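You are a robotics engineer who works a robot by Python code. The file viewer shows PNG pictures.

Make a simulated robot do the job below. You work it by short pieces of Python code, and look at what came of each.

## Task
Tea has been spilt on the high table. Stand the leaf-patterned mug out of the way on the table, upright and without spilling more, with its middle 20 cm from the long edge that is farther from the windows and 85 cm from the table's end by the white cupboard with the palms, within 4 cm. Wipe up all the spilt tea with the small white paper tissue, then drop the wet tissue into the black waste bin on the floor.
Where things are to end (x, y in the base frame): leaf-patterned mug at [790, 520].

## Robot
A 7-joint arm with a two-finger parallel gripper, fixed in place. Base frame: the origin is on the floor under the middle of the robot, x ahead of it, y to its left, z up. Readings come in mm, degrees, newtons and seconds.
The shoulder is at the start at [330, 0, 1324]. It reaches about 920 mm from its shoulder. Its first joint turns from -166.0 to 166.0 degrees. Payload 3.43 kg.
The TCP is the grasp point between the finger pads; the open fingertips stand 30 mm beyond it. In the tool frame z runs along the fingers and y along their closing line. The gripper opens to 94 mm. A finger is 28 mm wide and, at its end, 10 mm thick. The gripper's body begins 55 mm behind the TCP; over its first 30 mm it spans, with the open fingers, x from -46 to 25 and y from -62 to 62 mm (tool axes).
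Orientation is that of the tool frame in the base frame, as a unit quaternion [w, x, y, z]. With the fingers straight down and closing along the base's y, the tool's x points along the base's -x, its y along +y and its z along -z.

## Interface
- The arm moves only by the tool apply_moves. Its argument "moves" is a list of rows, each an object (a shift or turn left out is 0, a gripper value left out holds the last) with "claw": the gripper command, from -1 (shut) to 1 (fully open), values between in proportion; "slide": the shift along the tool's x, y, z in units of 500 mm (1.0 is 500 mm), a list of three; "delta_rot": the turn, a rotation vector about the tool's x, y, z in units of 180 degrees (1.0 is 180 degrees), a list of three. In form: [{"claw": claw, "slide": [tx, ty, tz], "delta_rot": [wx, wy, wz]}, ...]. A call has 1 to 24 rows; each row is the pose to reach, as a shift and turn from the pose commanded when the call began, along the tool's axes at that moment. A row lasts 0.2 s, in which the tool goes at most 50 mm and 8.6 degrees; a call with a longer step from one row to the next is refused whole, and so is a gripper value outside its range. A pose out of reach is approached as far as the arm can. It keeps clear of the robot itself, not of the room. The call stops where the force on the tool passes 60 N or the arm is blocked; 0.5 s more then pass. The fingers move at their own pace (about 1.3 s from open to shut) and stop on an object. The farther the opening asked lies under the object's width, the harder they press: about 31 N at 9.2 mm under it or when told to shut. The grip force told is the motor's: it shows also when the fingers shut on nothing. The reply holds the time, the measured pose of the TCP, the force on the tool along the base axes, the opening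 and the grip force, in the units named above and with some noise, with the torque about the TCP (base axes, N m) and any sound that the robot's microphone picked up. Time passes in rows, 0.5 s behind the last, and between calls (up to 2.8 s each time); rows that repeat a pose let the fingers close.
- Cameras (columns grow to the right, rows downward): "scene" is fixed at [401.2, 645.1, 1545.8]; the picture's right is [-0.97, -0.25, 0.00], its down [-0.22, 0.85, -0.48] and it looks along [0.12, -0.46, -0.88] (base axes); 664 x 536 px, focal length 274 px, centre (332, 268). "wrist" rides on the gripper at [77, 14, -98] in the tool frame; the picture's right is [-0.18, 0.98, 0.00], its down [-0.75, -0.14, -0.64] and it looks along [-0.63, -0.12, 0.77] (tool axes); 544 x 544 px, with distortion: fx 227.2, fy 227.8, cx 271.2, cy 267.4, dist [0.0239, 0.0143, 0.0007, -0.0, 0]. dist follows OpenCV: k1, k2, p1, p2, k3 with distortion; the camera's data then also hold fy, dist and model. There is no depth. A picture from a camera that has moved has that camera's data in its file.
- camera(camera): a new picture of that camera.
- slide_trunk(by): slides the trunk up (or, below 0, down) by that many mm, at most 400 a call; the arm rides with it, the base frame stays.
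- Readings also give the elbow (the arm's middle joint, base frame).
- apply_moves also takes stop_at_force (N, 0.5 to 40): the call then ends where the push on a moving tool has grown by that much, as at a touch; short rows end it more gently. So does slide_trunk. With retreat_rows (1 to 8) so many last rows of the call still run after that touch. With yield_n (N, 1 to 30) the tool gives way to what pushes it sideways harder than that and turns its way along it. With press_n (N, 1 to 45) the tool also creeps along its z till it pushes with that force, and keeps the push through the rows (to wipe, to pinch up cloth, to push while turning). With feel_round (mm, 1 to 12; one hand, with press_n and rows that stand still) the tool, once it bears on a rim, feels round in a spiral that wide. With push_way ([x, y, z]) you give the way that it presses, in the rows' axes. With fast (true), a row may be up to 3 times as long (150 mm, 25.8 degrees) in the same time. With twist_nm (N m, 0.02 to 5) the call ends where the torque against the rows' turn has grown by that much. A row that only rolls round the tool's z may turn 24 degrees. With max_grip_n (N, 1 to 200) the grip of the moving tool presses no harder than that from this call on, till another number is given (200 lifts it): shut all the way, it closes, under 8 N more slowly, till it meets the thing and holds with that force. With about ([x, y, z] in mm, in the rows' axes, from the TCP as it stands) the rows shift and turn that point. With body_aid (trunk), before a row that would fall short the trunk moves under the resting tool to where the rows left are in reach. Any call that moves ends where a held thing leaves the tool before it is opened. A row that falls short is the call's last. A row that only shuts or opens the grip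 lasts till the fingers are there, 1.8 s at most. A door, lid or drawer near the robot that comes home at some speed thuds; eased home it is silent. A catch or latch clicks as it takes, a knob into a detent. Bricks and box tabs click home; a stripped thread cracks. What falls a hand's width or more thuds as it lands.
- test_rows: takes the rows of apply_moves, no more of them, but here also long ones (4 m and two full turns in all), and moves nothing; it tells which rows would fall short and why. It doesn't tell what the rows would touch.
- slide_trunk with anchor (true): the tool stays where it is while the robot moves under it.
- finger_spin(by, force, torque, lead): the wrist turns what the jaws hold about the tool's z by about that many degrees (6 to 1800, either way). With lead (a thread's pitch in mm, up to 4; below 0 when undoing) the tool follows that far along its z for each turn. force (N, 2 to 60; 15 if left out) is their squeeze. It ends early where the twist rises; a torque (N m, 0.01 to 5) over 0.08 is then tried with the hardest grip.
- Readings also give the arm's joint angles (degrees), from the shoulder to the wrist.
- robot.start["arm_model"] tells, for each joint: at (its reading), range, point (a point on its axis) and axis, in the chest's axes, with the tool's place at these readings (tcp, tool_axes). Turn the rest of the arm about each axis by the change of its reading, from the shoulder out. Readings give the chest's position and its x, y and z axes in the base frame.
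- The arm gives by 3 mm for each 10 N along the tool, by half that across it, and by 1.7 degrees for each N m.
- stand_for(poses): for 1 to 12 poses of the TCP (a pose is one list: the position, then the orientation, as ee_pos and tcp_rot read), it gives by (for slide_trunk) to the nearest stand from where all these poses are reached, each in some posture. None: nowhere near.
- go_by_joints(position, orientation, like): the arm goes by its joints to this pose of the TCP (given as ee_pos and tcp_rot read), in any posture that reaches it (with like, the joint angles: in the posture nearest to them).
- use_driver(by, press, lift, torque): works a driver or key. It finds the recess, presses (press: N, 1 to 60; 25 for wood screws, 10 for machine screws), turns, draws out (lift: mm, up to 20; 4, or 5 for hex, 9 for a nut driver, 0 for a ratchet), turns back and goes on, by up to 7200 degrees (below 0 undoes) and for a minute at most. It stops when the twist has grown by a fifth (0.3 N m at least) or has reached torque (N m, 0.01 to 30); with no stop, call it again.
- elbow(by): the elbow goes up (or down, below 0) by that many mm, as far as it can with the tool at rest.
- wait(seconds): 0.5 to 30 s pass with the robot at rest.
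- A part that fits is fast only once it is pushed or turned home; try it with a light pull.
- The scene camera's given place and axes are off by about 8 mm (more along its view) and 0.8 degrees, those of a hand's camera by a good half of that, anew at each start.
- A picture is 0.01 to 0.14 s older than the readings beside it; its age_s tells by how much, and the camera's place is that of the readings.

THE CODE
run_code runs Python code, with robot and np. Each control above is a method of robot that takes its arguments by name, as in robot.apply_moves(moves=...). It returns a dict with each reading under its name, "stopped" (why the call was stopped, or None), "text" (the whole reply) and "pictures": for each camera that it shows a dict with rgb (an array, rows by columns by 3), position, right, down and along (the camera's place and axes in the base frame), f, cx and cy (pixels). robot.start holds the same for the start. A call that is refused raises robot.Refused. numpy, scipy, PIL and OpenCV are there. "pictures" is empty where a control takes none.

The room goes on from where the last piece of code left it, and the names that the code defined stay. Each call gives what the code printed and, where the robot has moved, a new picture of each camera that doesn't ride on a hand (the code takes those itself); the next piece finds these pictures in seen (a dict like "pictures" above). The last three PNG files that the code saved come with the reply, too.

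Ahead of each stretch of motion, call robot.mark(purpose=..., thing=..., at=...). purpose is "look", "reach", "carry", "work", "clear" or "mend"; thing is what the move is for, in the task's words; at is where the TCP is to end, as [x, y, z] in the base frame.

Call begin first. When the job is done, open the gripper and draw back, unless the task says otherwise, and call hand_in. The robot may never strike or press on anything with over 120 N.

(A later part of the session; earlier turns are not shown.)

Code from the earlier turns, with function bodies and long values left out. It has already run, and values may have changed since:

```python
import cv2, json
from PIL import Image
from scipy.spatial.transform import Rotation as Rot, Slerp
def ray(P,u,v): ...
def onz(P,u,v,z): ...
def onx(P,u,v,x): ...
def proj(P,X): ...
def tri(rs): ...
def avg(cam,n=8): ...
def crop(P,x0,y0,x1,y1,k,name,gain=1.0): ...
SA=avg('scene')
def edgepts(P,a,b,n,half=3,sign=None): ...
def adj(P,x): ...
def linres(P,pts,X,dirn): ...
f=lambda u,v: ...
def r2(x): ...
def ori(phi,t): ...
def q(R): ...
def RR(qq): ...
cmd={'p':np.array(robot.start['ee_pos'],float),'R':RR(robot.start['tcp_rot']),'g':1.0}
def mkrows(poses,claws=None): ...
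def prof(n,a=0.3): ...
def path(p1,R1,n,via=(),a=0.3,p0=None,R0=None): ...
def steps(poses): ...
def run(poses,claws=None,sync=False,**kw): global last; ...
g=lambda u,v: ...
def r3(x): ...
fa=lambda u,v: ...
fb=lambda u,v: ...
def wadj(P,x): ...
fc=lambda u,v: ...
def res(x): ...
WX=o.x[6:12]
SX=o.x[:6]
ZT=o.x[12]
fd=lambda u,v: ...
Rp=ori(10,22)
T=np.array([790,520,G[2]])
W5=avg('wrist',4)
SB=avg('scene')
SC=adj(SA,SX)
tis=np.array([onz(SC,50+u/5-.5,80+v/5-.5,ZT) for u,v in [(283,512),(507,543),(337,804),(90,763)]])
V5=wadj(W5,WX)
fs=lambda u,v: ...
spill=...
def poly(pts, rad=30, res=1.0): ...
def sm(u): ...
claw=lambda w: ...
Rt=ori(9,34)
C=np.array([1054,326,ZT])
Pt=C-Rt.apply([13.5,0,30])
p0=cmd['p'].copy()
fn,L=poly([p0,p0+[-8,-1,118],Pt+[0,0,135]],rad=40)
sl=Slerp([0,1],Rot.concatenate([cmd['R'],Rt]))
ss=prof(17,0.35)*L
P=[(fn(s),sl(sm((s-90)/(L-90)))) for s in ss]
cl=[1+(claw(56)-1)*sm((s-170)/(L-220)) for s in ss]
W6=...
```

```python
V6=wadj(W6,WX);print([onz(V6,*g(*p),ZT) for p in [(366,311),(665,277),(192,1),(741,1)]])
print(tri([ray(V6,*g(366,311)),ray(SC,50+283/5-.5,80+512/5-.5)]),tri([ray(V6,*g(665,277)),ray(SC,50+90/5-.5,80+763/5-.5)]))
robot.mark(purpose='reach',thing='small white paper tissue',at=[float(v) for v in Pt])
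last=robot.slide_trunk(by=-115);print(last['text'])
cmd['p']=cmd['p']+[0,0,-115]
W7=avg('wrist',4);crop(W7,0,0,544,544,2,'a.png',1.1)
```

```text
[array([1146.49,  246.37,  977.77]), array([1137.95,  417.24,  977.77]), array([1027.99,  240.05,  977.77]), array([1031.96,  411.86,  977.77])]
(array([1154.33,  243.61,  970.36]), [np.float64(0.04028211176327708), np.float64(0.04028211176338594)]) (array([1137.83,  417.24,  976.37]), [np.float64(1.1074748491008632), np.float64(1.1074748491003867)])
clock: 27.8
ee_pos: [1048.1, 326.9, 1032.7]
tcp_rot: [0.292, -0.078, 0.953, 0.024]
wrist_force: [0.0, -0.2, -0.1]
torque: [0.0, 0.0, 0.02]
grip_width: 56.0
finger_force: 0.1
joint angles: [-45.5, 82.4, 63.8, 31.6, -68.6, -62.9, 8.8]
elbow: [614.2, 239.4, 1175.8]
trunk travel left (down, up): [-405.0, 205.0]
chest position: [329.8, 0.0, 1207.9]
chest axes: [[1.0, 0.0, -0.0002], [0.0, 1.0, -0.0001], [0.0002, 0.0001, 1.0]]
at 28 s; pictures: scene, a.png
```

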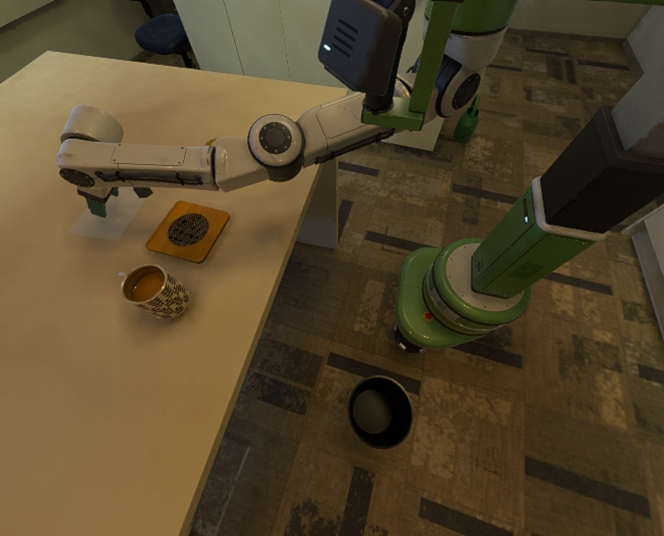

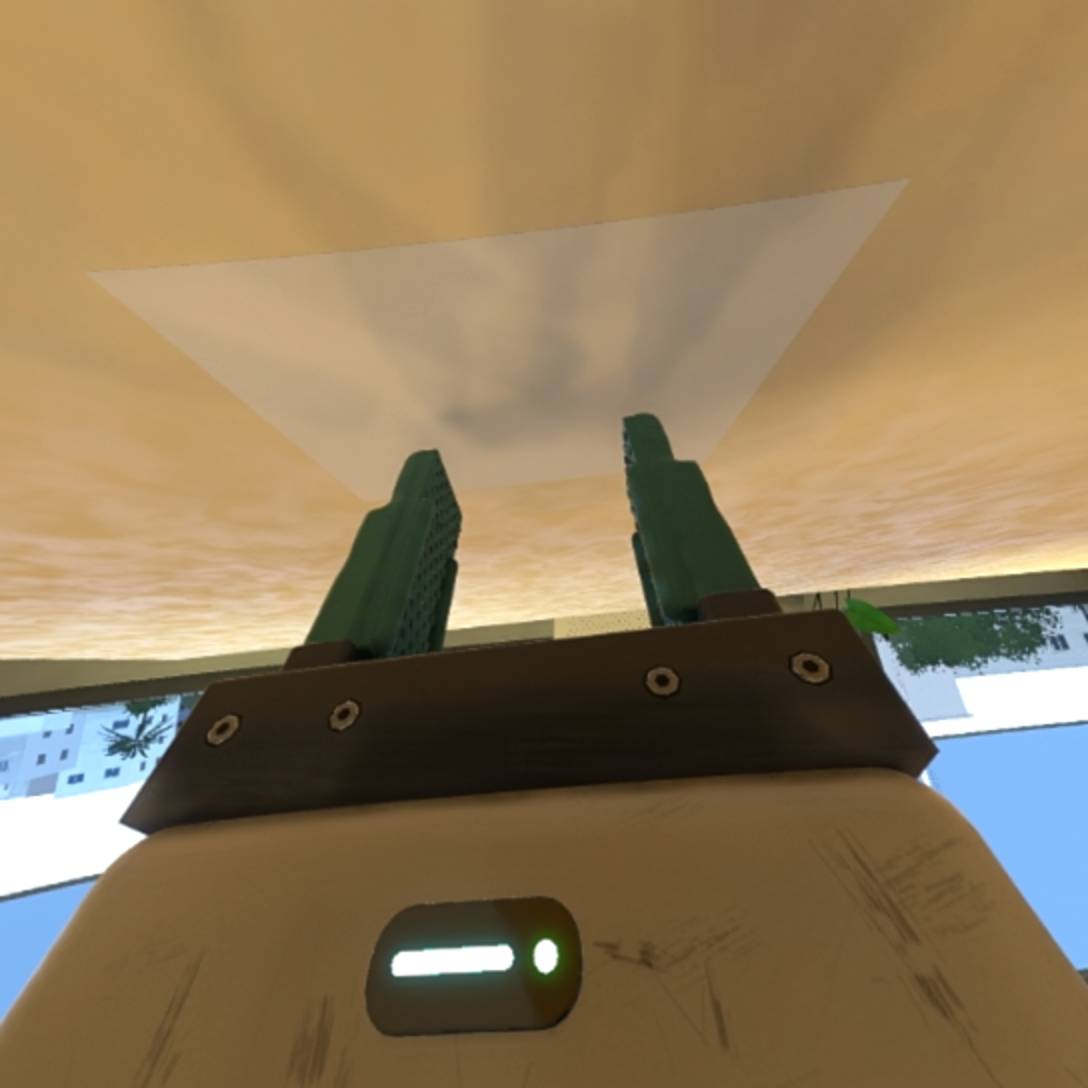

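```python
V7=wadj(W7,WX);print([onz(V7,*g(*p),ZT) for p in [(88,272),(908,180),(364,501)]], tri([ray(V6,*g(366,311)),ray(V7,*g(364,501))]))
p0=cmd['p'].copy()
P=[(p0+[dx,dx*.3,-dz],Rt) for dx,dz in [(1.5,5),(3,10),(4,14),(4,17),(4,19.5),(4,22),(4,24),(4,26),(4,28),(4,30)]]
r=run(P,claw(56),stop_at_force=3)
```

```text
[array([1015.38,  235.85,  977.77]), array([1006.14,  413.6 ,  977.77]), array([1155.98,  242.91,  977.77])] (array([1139.14,  248.98,  984.74]), [np.float64(0.014126076907911136), np.float64(0.014126076907985518)])
clock: 29.7
ee_pos: [1052.3, 328.9, 1014.9]
tcp_rot: [0.292, -0.078, 0.953, 0.024]
wrist_force: [-0.7, 0.6, 1.6]
torque: [0.03, -0.04, -0.04]
grip_width: 56.0
finger_force: 0.1
joint angles: [-44.2, 81.1, 63.1, 28.8, -68.1, -61.0, 10.7]
elbow: [617.0, 234.1, 1165.8]
joints allow a turn about the tool's z of: [160.0, -180.0]
trunk travel left (down, up): [-404.0, 206.0]
chest position: [329.8, 0.0, 1208.1]
chest axes: [[1.0, 0.0, -0.0002], [0.0, 1.0, -0.0001], [0.0002, 0.0001, 1.0]]
stopped in row 7: the force on the tool changed by as much as was asked; the commanded pose now lies on the row's line, as far along as the tool got
(synced)
at 30 s; pictures: scene
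```

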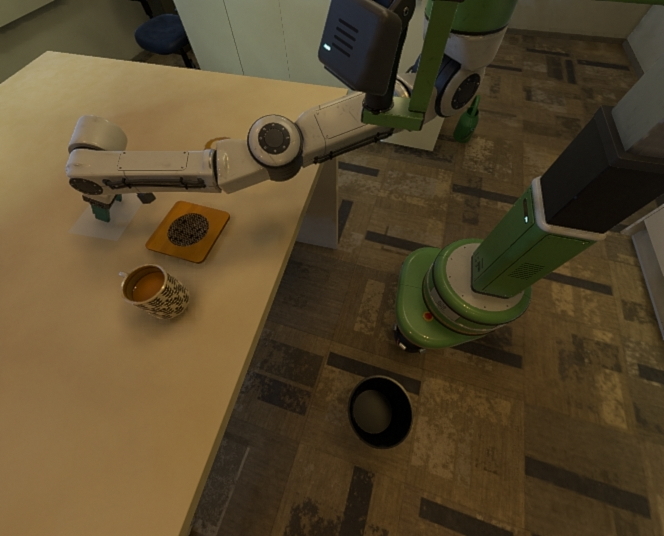

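```python
robot.mark(purpose='work',thing='small white paper tissue',at=[float(v) for v in cmd['p']])
down=lambda:[float(v) for v in cmd['R'].inv().apply([0,0,-1])]
h=(cmd['p'].copy(),cmd['R'])
r=run([h]*4,[claw(56)]*3+[-1],sync=True,press_n=5,push_way=down(),max_grip_n=200)
W8=avg('wrist',4);crop(W8,0,0,544,544,2,'a.png',1.1)
S8=avg('scene',4);crop(S8,50,150,190,260,8,'b.png',1.5)
```

```text
clock: 33.0
ee_pos: [1053.5, 327.6, 1013.9]
tcp_rot: [0.297, -0.074, 0.952, 0.023]
wrist_force: [-0.3, 0.0, 4.5]
mean force: [0.01, -0.17, 4.74]
torque: [-0.02, -0.03, -0.02]
grip_width: 1.5
finger_force: 31.0
joint angles: [-44.6, 80.7, 62.7, 29.7, -67.8, -60.8, 10.7]
elbow: [613.4, 233.9, 1166.4]
joints allow a turn about the tool's z of: [160.0, -180.0]
trunk travel left (down, up): [-404.0, 206.0]
chest position: [329.6, 0.0, 1208.1]
chest axes: [[1.0, -0.0001, 0.0], [0.0001, 1.0, -0.0001], [0.0, 0.0001, 1.0]]
(synced)
at 33 s; pictures: scene, a.png, b.png
```

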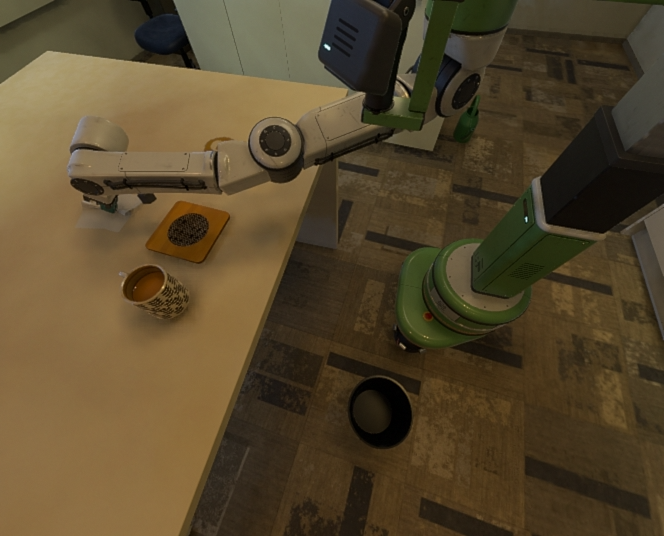

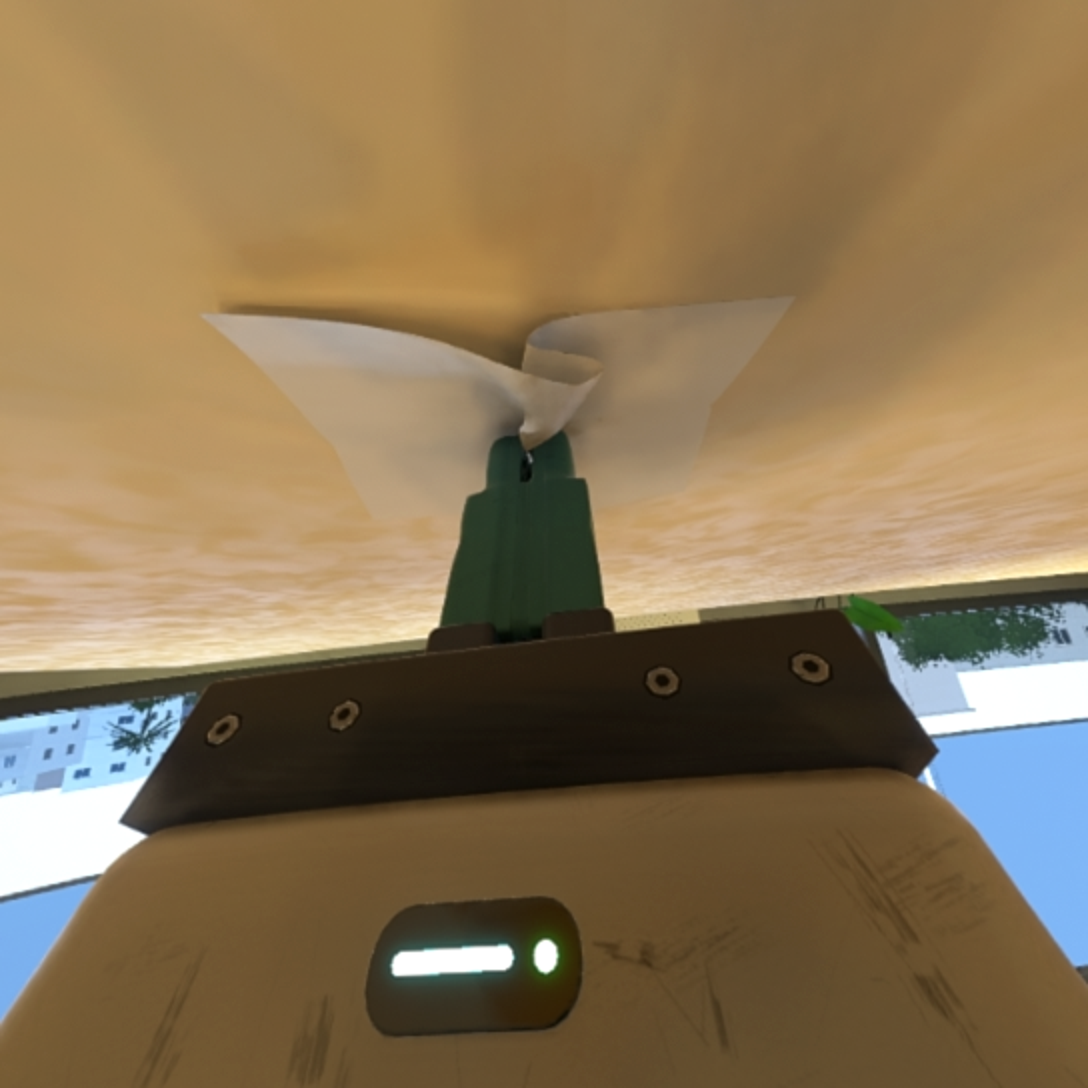

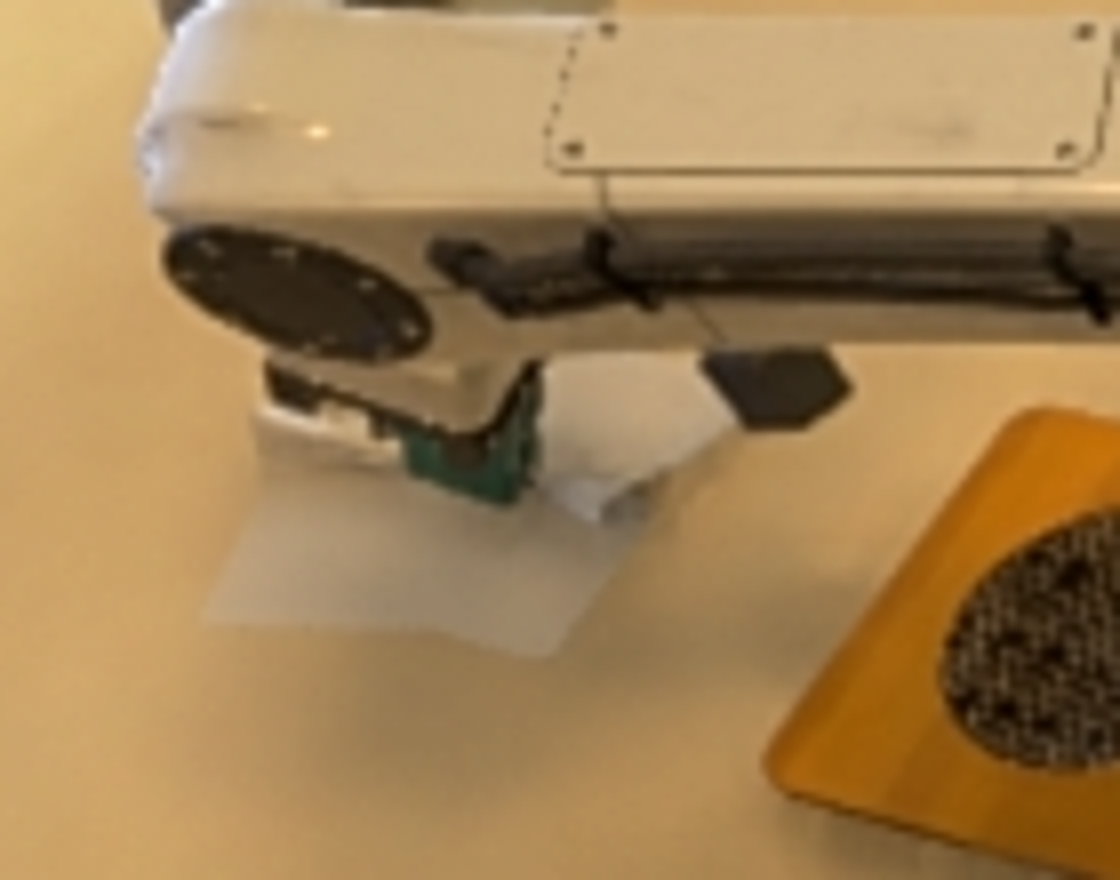

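```python
ZT=981.0
TIP=np.array([13.5,0,30])
def tcp(x,y,h,R): return np.array([x,y,ZT+h])-R.apply(TIP)
Rw=ori(0,30)
p0=cmd['p'].copy();p1=tcp(925,50,50,Rw)
P=path(p1,Rw,15,via=[p0+[0,0,75],p0+[-15,-20,75],tcp(1000,130,65,Rw)],a=0.4)
print(steps(P),robot.test_rows(moves=mkrows(P))['text'])
robot.mark(purpose='carry',thing='small white paper tissue',at=[float(v) for v in tcp(925,50,0,Rw)])
r=run(P,-1.0)
def look(box=(150,100,290,200)):
    global Wn,Sn
    Wn=avg('wrist',4);crop(Wn,0,0,544,400,2,'a.png',1.1)
    Sn=avg('scene',6);crop(Sn,*box,8,'b.png',1.5)
look()
```

```text
(np.float64(35.08825730821349), np.float64(1.0001932930147859)) every row is in reach
clock: 36.5
ee_pos: [923.2, 49.9, 1062.1]
tcp_rot: [0.254, -0.003, 0.967, 0.0]
wrist_force: [1.1, 0.2, 0.6]
torque: [0.02, 0.05, 0.04]
grip_width: 1.5
finger_force: 31.3
joint angles: [-51.0, 78.0, 68.6, 93.1, -60.8, -87.7, -35.0]
elbow: [585.5, 262.7, 1145.4]
joints allow a turn about the tool's z of: [40.0, -160.0]
trunk travel left (down, up): [-404.0, 206.0]
chest position: [329.8, 0.0, 1208.2]
chest axes: [[1.0, 0.0, -0.0002], [0.0, 1.0, -0.0001], [0.0002, 0.0001, 1.0]]
at 36 s; pictures: scene, a.png, b.png
```

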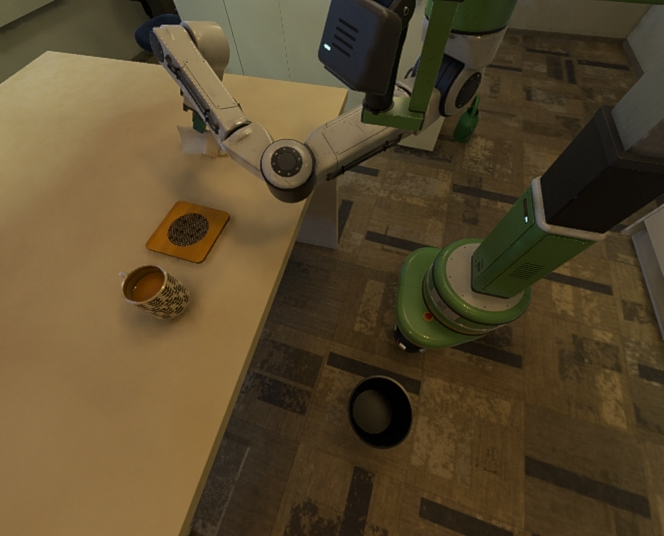

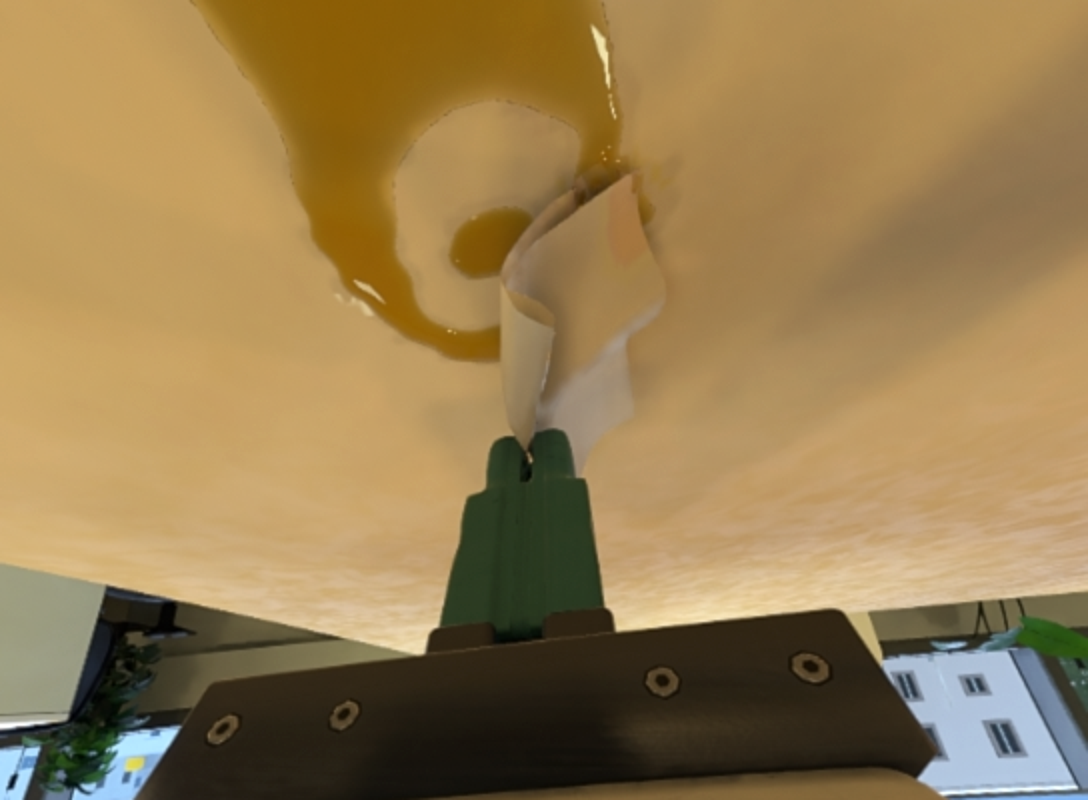

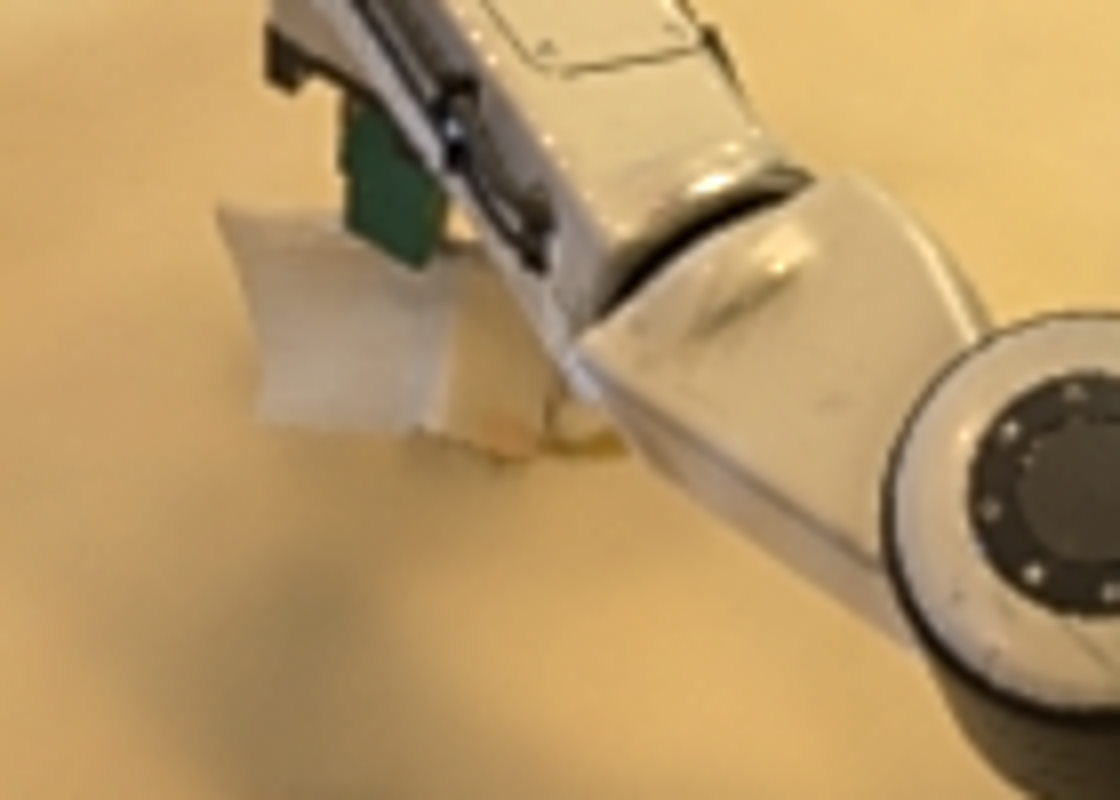

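```python
p1=tcp(880,12,4,Rw)
P=path(p1,Rw,10,via=[tcp(905,20,32,Rw)],a=0.4)
robot.mark(purpose='work',thing='spilt tea',at=[float(v) for v in p1])
r=run(P,-1.0)
look()
```

```text
clock: 38.8
ee_pos: [878.9, 11.3, 1018.1]
tcp_rot: [0.254, -0.003, 0.967, 0.0]
wrist_force: [-0.4, -0.2, 0.1]
torque: [0.0, 0.01, 0.03]
grip_width: 1.5
finger_force: 31.0
joint angles: [-52.3, 73.7, 73.3, 104.3, -56.2, -88.9, -44.3]
elbow: [576.9, 265.0, 1116.3]
joints allow a turn about the tool's z of: [50.0, -160.0]
trunk travel left (down, up): [-404.0, 206.0]
chest position: [329.7, 0.0, 1208.4]
chest axes: [[1.0, 0.0, -0.0002], [0.0, 1.0, -0.0001], [0.0002, 0.0001, 1.0]]
at 39 s; pictures: scene, a.png, b.png
```

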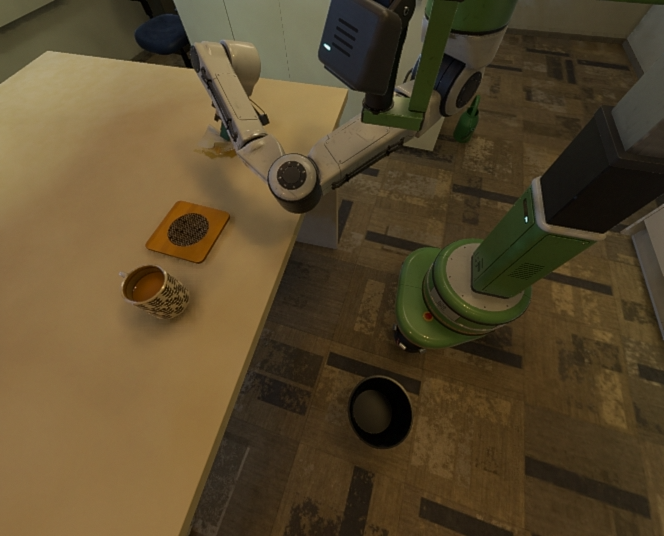

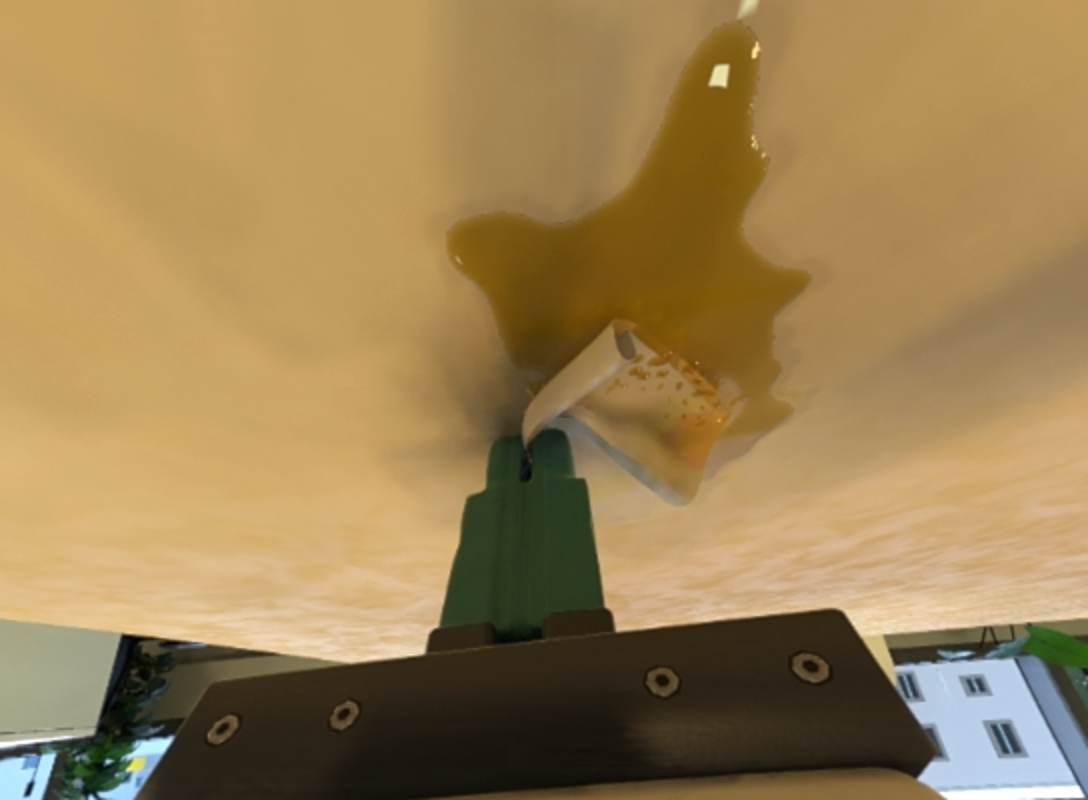

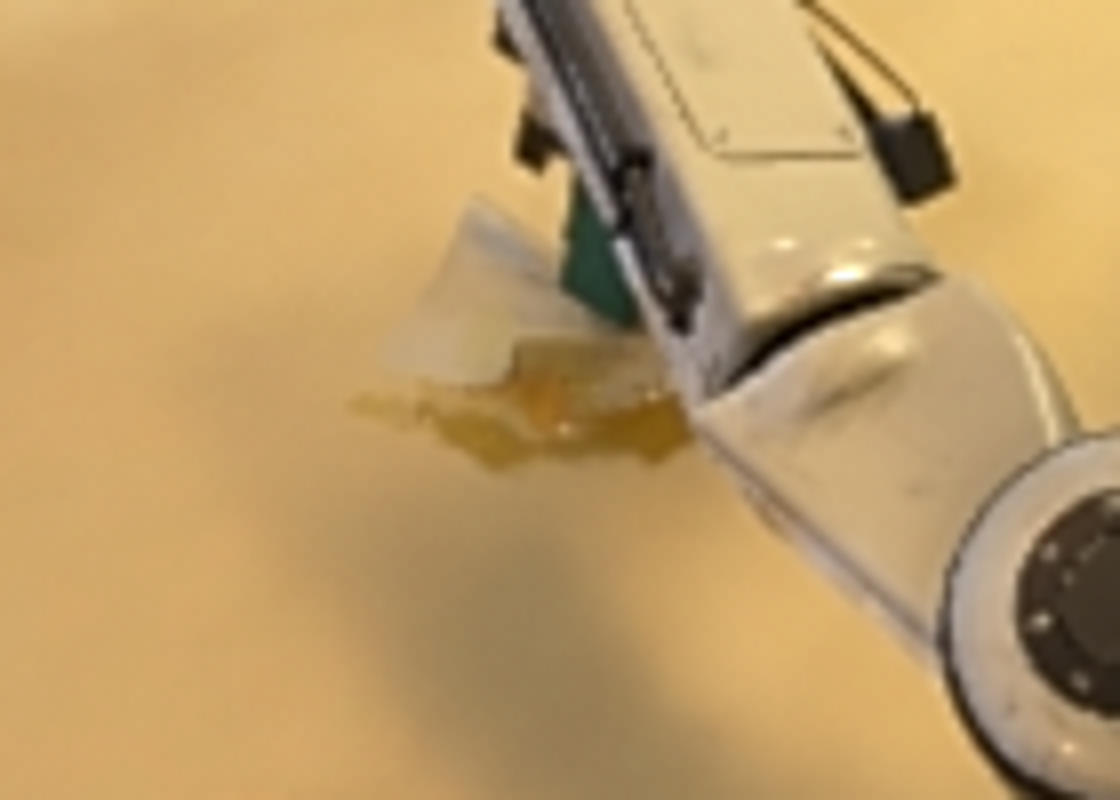

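```python
def top(P,x0=740,x1=1040,y0=-80,y1=180,k=3,gain=1.0,grid=True):
    xs=np.arange(x1,x0,-1/k);ys=np.arange(y0,y1,1/k)
    X,Y=np.meshgrid(xs,ys);Q=np.stack([X.ravel(),Y.ravel(),np.full(X.size,P.get('zt',ZT))],1)
    D=Q-P['position'];dz=D@P['along'];a=D@P['right']/dz;b=D@P['down']/dz
    if 'dist' in P:
        k1,k2,p1_,p2_,_=P['dist'];r2_=a*a+b*b;s=1+k1*r2_+k2*r2_**2;a,b=a*s+2*p1_*a*b,b*s+p1_*(r2_+2*b*b)
    u=a*P['f']+P['cx'];v=b*P.get('fy',P['f'])+P['cy'];u[dz<5]=-9
    im=cv2.remap(P['rgb'],u.reshape(X.shape).astype(np.float32),v.reshape(X.shape).astype(np.float32),cv2.INTER_CUBIC)
    im=np.clip(im*gain,0,255).astype(np.uint8)
    if grid:
        for x in range((x0//50+1)*50,x1,50):
            cv2.putText(im,str(x),(int((x1-x)*k)-15,12),0,.45,(0,0,255),1)
            for y in range((y0//50+1)*50,y1,50): cv2.drawMarker(im,(int((x1-x)*k),int((y-y0)*k)),(0,0,255),0,6,1)
        for y in range((y0//50+1)*50,y1,50): cv2.putText(im,str(y),(0,int((y-y0)*k)+4),0,.45,(0,0,255),1)
    return im
def stop_(P,**kw):
    Q=adj(P,SX);Q['zt']=977.8;return top(Q,gain=1.5,**kw)
def wtop(P,**kw): return top(wadj(P,WX),gain=1.1,**kw)
A=np.hstack([stop_(Sn,k=2),wtop(Wn,k=2)])
last=robot.wait(seconds=3);print(last['text'])
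look()
B=np.hstack([stop_(Sn,k=2),wtop(Wn,k=2)])
Image.fromarray(np.vstack([A,B])).save('b.png')
Image.fromarray(stop_(SB,k=2)).save('c.png')
```

```text
clock: 42.0
ee_pos: [879.1, 11.1, 1018.2]
tcp_rot: [0.254, -0.003, 0.967, 0.0]
wrist_force: [-0.9, -0.7, -0.2]
mean force: [0.03, 0.16, -0.12]
torque: [0.02, -0.01, 0.02]
grip_width: 1.5
finger_force: 31.0
joint angles: [-52.3, 73.7, 73.3, 104.3, -56.2, -88.9, -44.2]
elbow: [576.9, 265.0, 1116.3]
trunk travel left (down, up): [-404.0, 206.0]
chest position: [329.8, 0.0, 1208.4]
chest axes: [[1.0, 0.0, -0.0002], [0.0, 1.0, -0.0001], [0.0002, 0.0001, 1.0]]
at 42 s; pictures: scene, a.png, b.png, c.png
```

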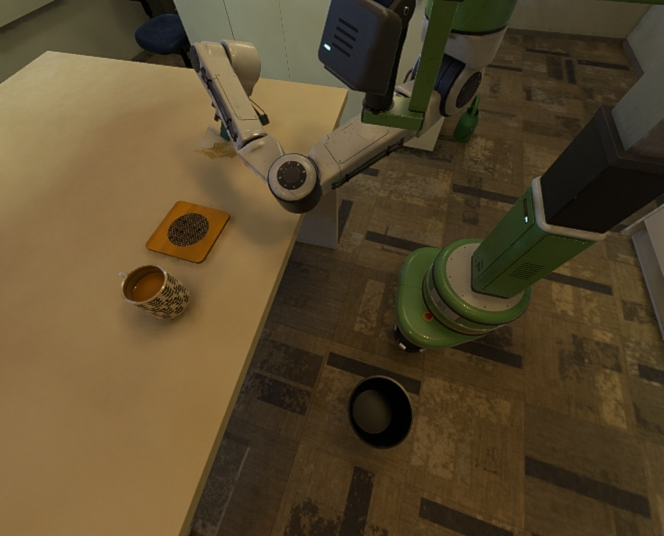

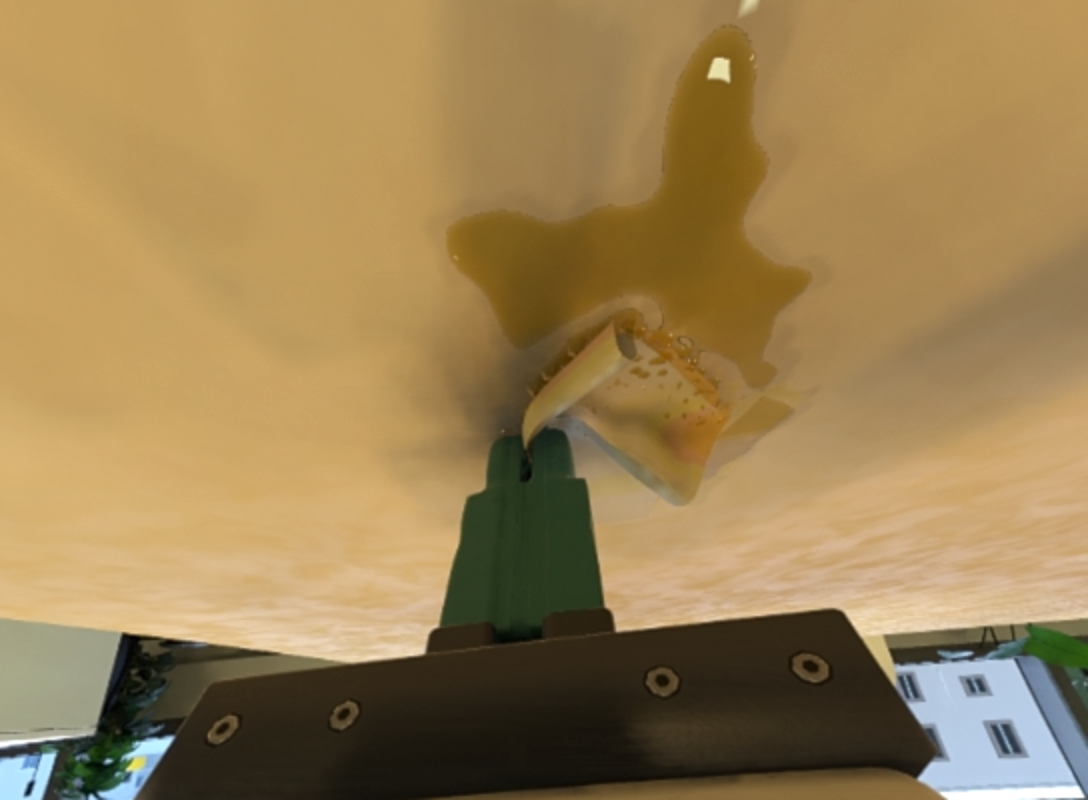

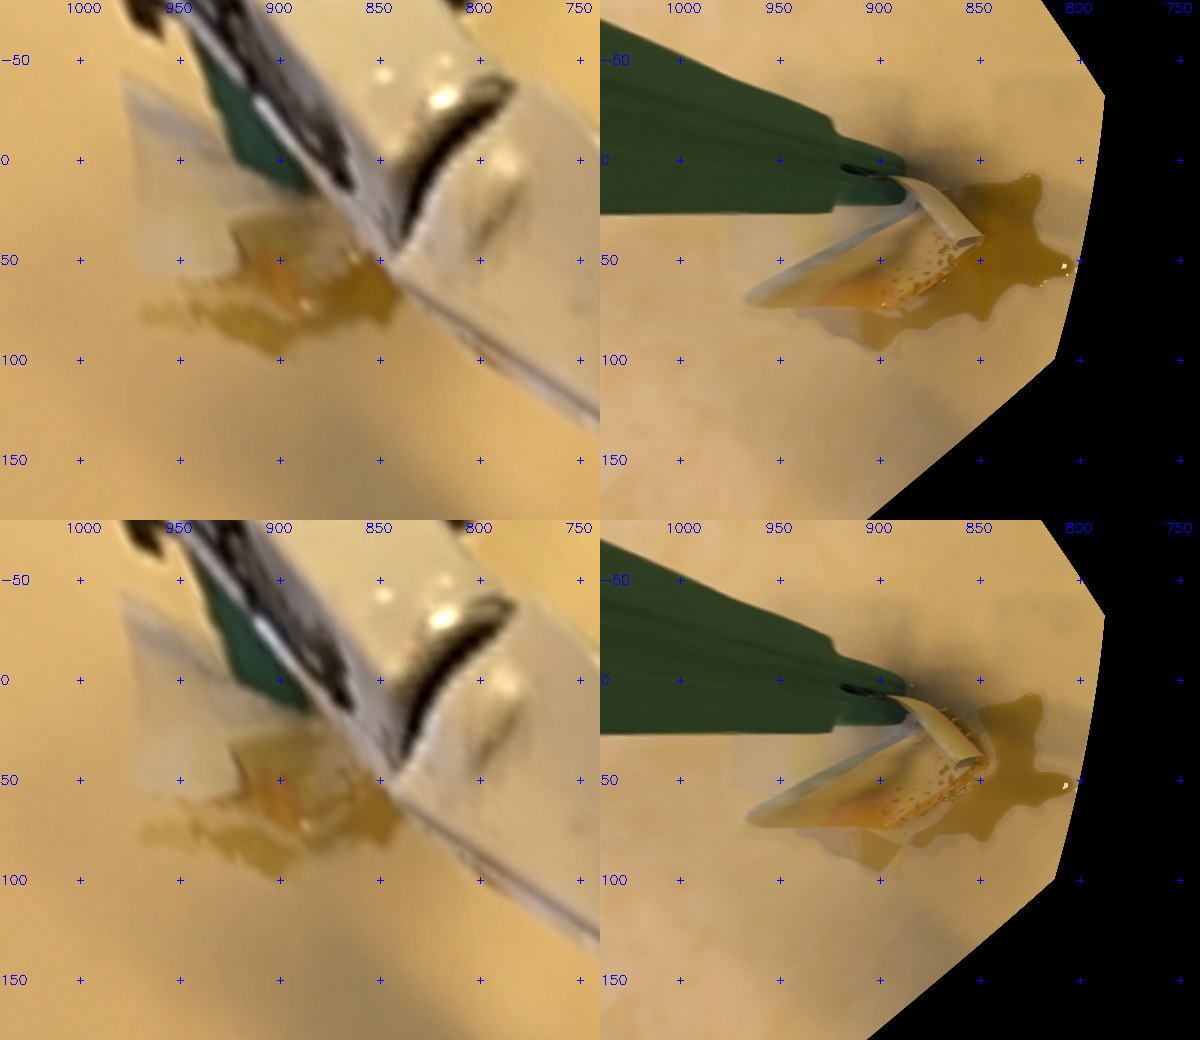

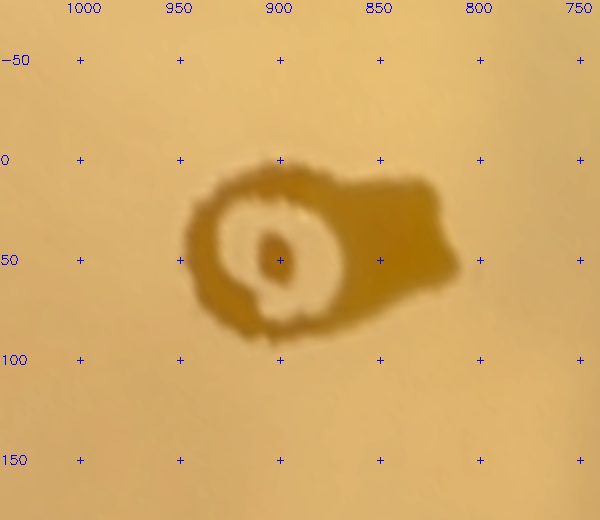

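```python
p1=tcp(835,12,2,Rw)
P=path(p1,Rw,24,a=0.1)
robot.mark(purpose='work',thing='spilt tea',at=[float(v) for v in p1])
r=run(P,-1.0)
def look2(**kw):
    global Wn,Sn
    Wn=avg('wrist',4);crop(Wn,0,0,544,400,2,'a.png',1.1);Sn=avg('scene',6)
    Image.fromarray(np.hstack([stop_(Sn,k=2,**kw),wtop(Wn,k=2,**kw)])).save('b.png')
look2()
```

```text
clock: 47.0
ee_pos: [832.8, 11.2, 1015.1]
tcp_rot: [0.254, -0.004, 0.967, 0.0]
wrist_force: [0.4, 0.6, -0.4]
torque: [0.02, -0.04, 0.03]
grip_width: 1.5
finger_force: 31.0
joint angles: [-56.5, 72.1, 73.9, 113.6, -56.0, -92.3, -48.0]
elbow: [556.5, 278.3, 1105.1]
joints allow a turn about the tool's z of: [50.0, -150.0]
trunk travel left (down, up): [-404.0, 206.0]
chest position: [329.7, 0.1, 1208.4]
chest axes: [[1.0, 0.0, -0.0002], [0.0, 1.0, -0.0001], [0.0002, 0.0001, 1.0]]
at 47 s; pictures: scene, a.png, b.png
```

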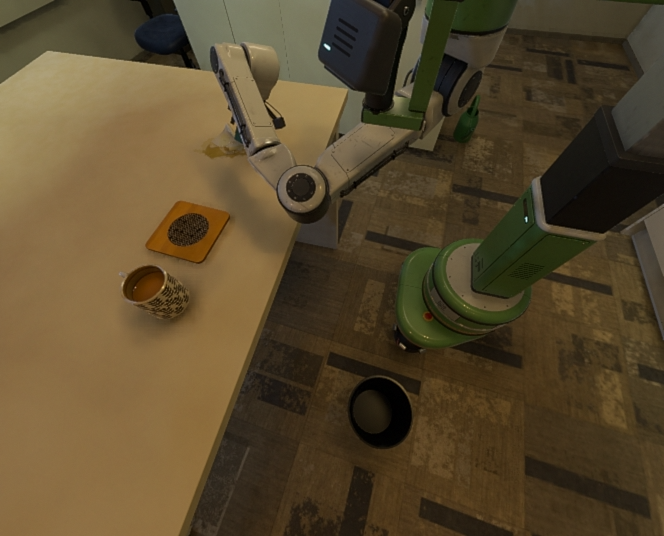

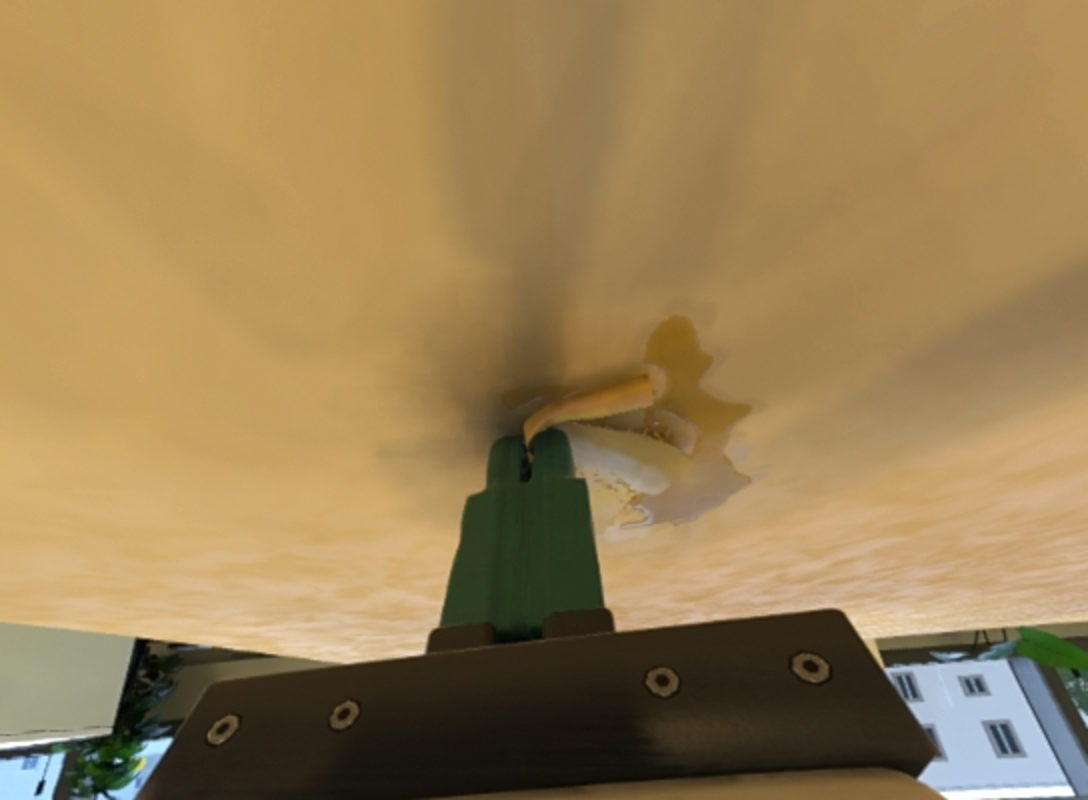

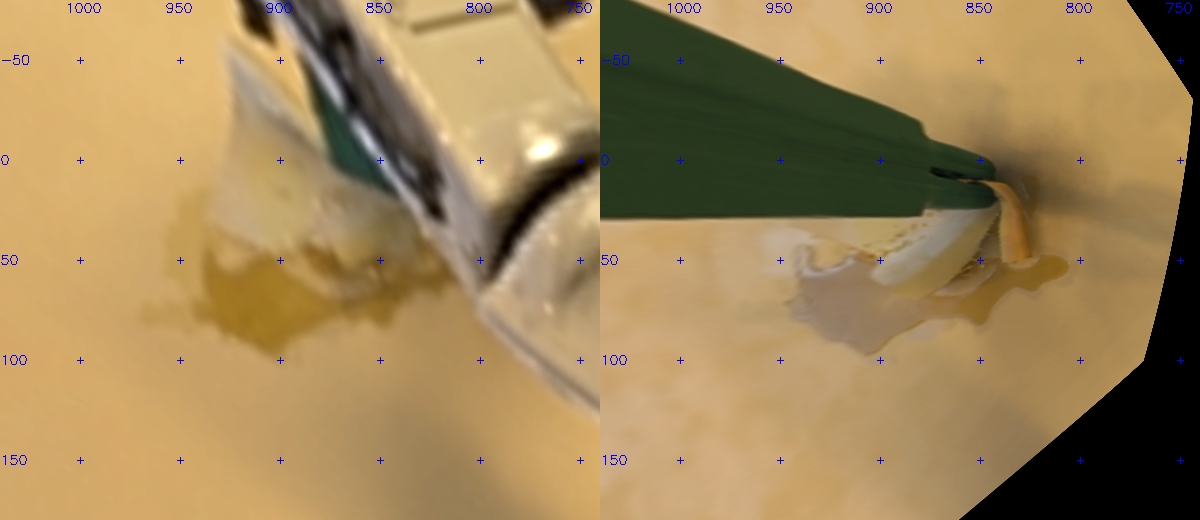

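```python
p1=tcp(806,42,2,Rw)
P=path(p1,Rw,24,via=[tcp(803,12,2,Rw)],a=0.1)
robot.mark(purpose='work',thing='spilt tea',at=[float(v) for v in p1])
r=run(P,-1.0)
look2()
```

```text
clock: 52.1
ee_pos: [804.1, 41.1, 1014.9]
tcp_rot: [0.254, -0.003, 0.967, 0.0]
wrist_force: [0.2, 0.1, 0.4]
torque: [0.01, -0.03, 0.02]
grip_width: 1.5
finger_force: 30.8
joint angles: [-63.3, 71.5, 74.5, 118.8, -57.8, -92.4, -46.5]
elbow: [521.0, 299.4, 1100.1]
joints allow a turn about the tool's z of: [50.0, -140.0]
trunk travel left (down, up): [-404.0, 206.0]
chest position: [329.3, -0.6, 1207.9]
chest axes: [[1.0, 0.0, -0.0002], [0.0, 1.0, -0.0001], [0.0002, 0.0001, 1.0]]
at 52 s; pictures: scene, a.png, b.png
```

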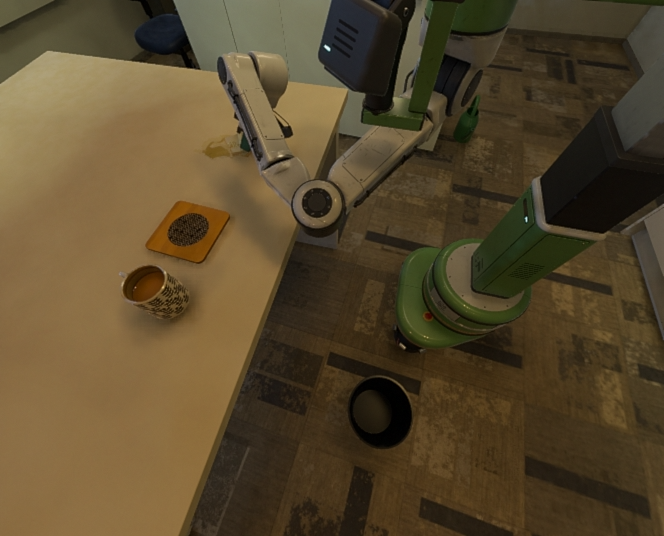

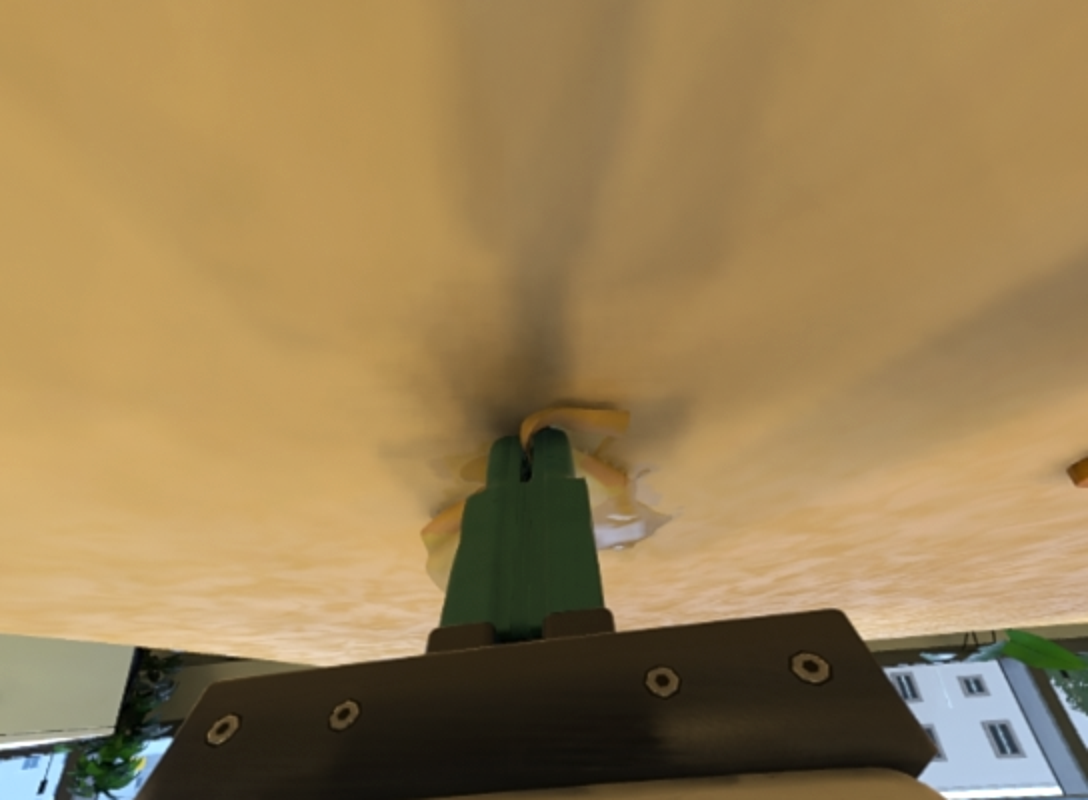

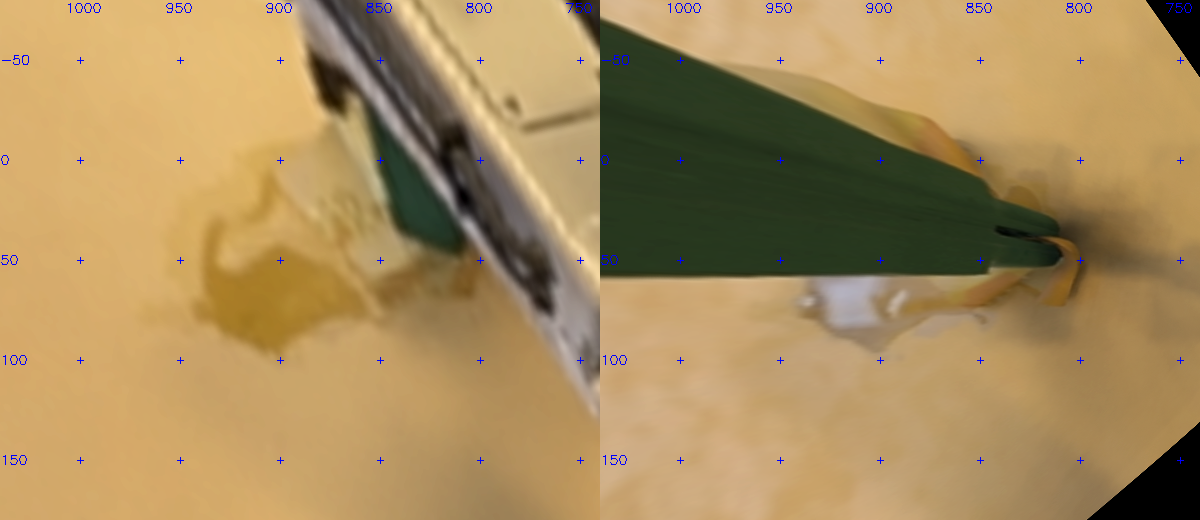

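```python
p1=tcp(858,74,2,Rw)
P=path(p1,Rw,24,via=[tcp(815,72,2,Rw)],a=0.1)
robot.mark(purpose='work',thing='spilt tea',at=[float(v) for v in p1])
r=run(P,-1.0)
look2()
```

```text
clock: 57.7
ee_pos: [854.2, 73.6, 1013.3]
tcp_rot: [0.254, -0.003, 0.967, 0.0]
wrist_force: [-0.3, -0.4, 4.8]
torque: [0.0, 0.02, 0.03]
grip_width: 1.5
finger_force: 30.5
joint angles: [-62.1, 72.1, 73.5, 107.7, -58.3, -87.5, -37.9]
elbow: [528.9, 297.1, 1103.2]
joints allow a turn about the tool's z of: [60.0, -160.0]
trunk travel left (down, up): [-404.0, 206.0]
chest position: [330.6, -0.7, 1209.0]
chest axes: [[1.0, 0.0, -0.0001], [0.0, 1.0, -0.0001], [0.0001, 0.0001, 1.0]]
at 58 s; pictures: scene, a.png, b.png
```

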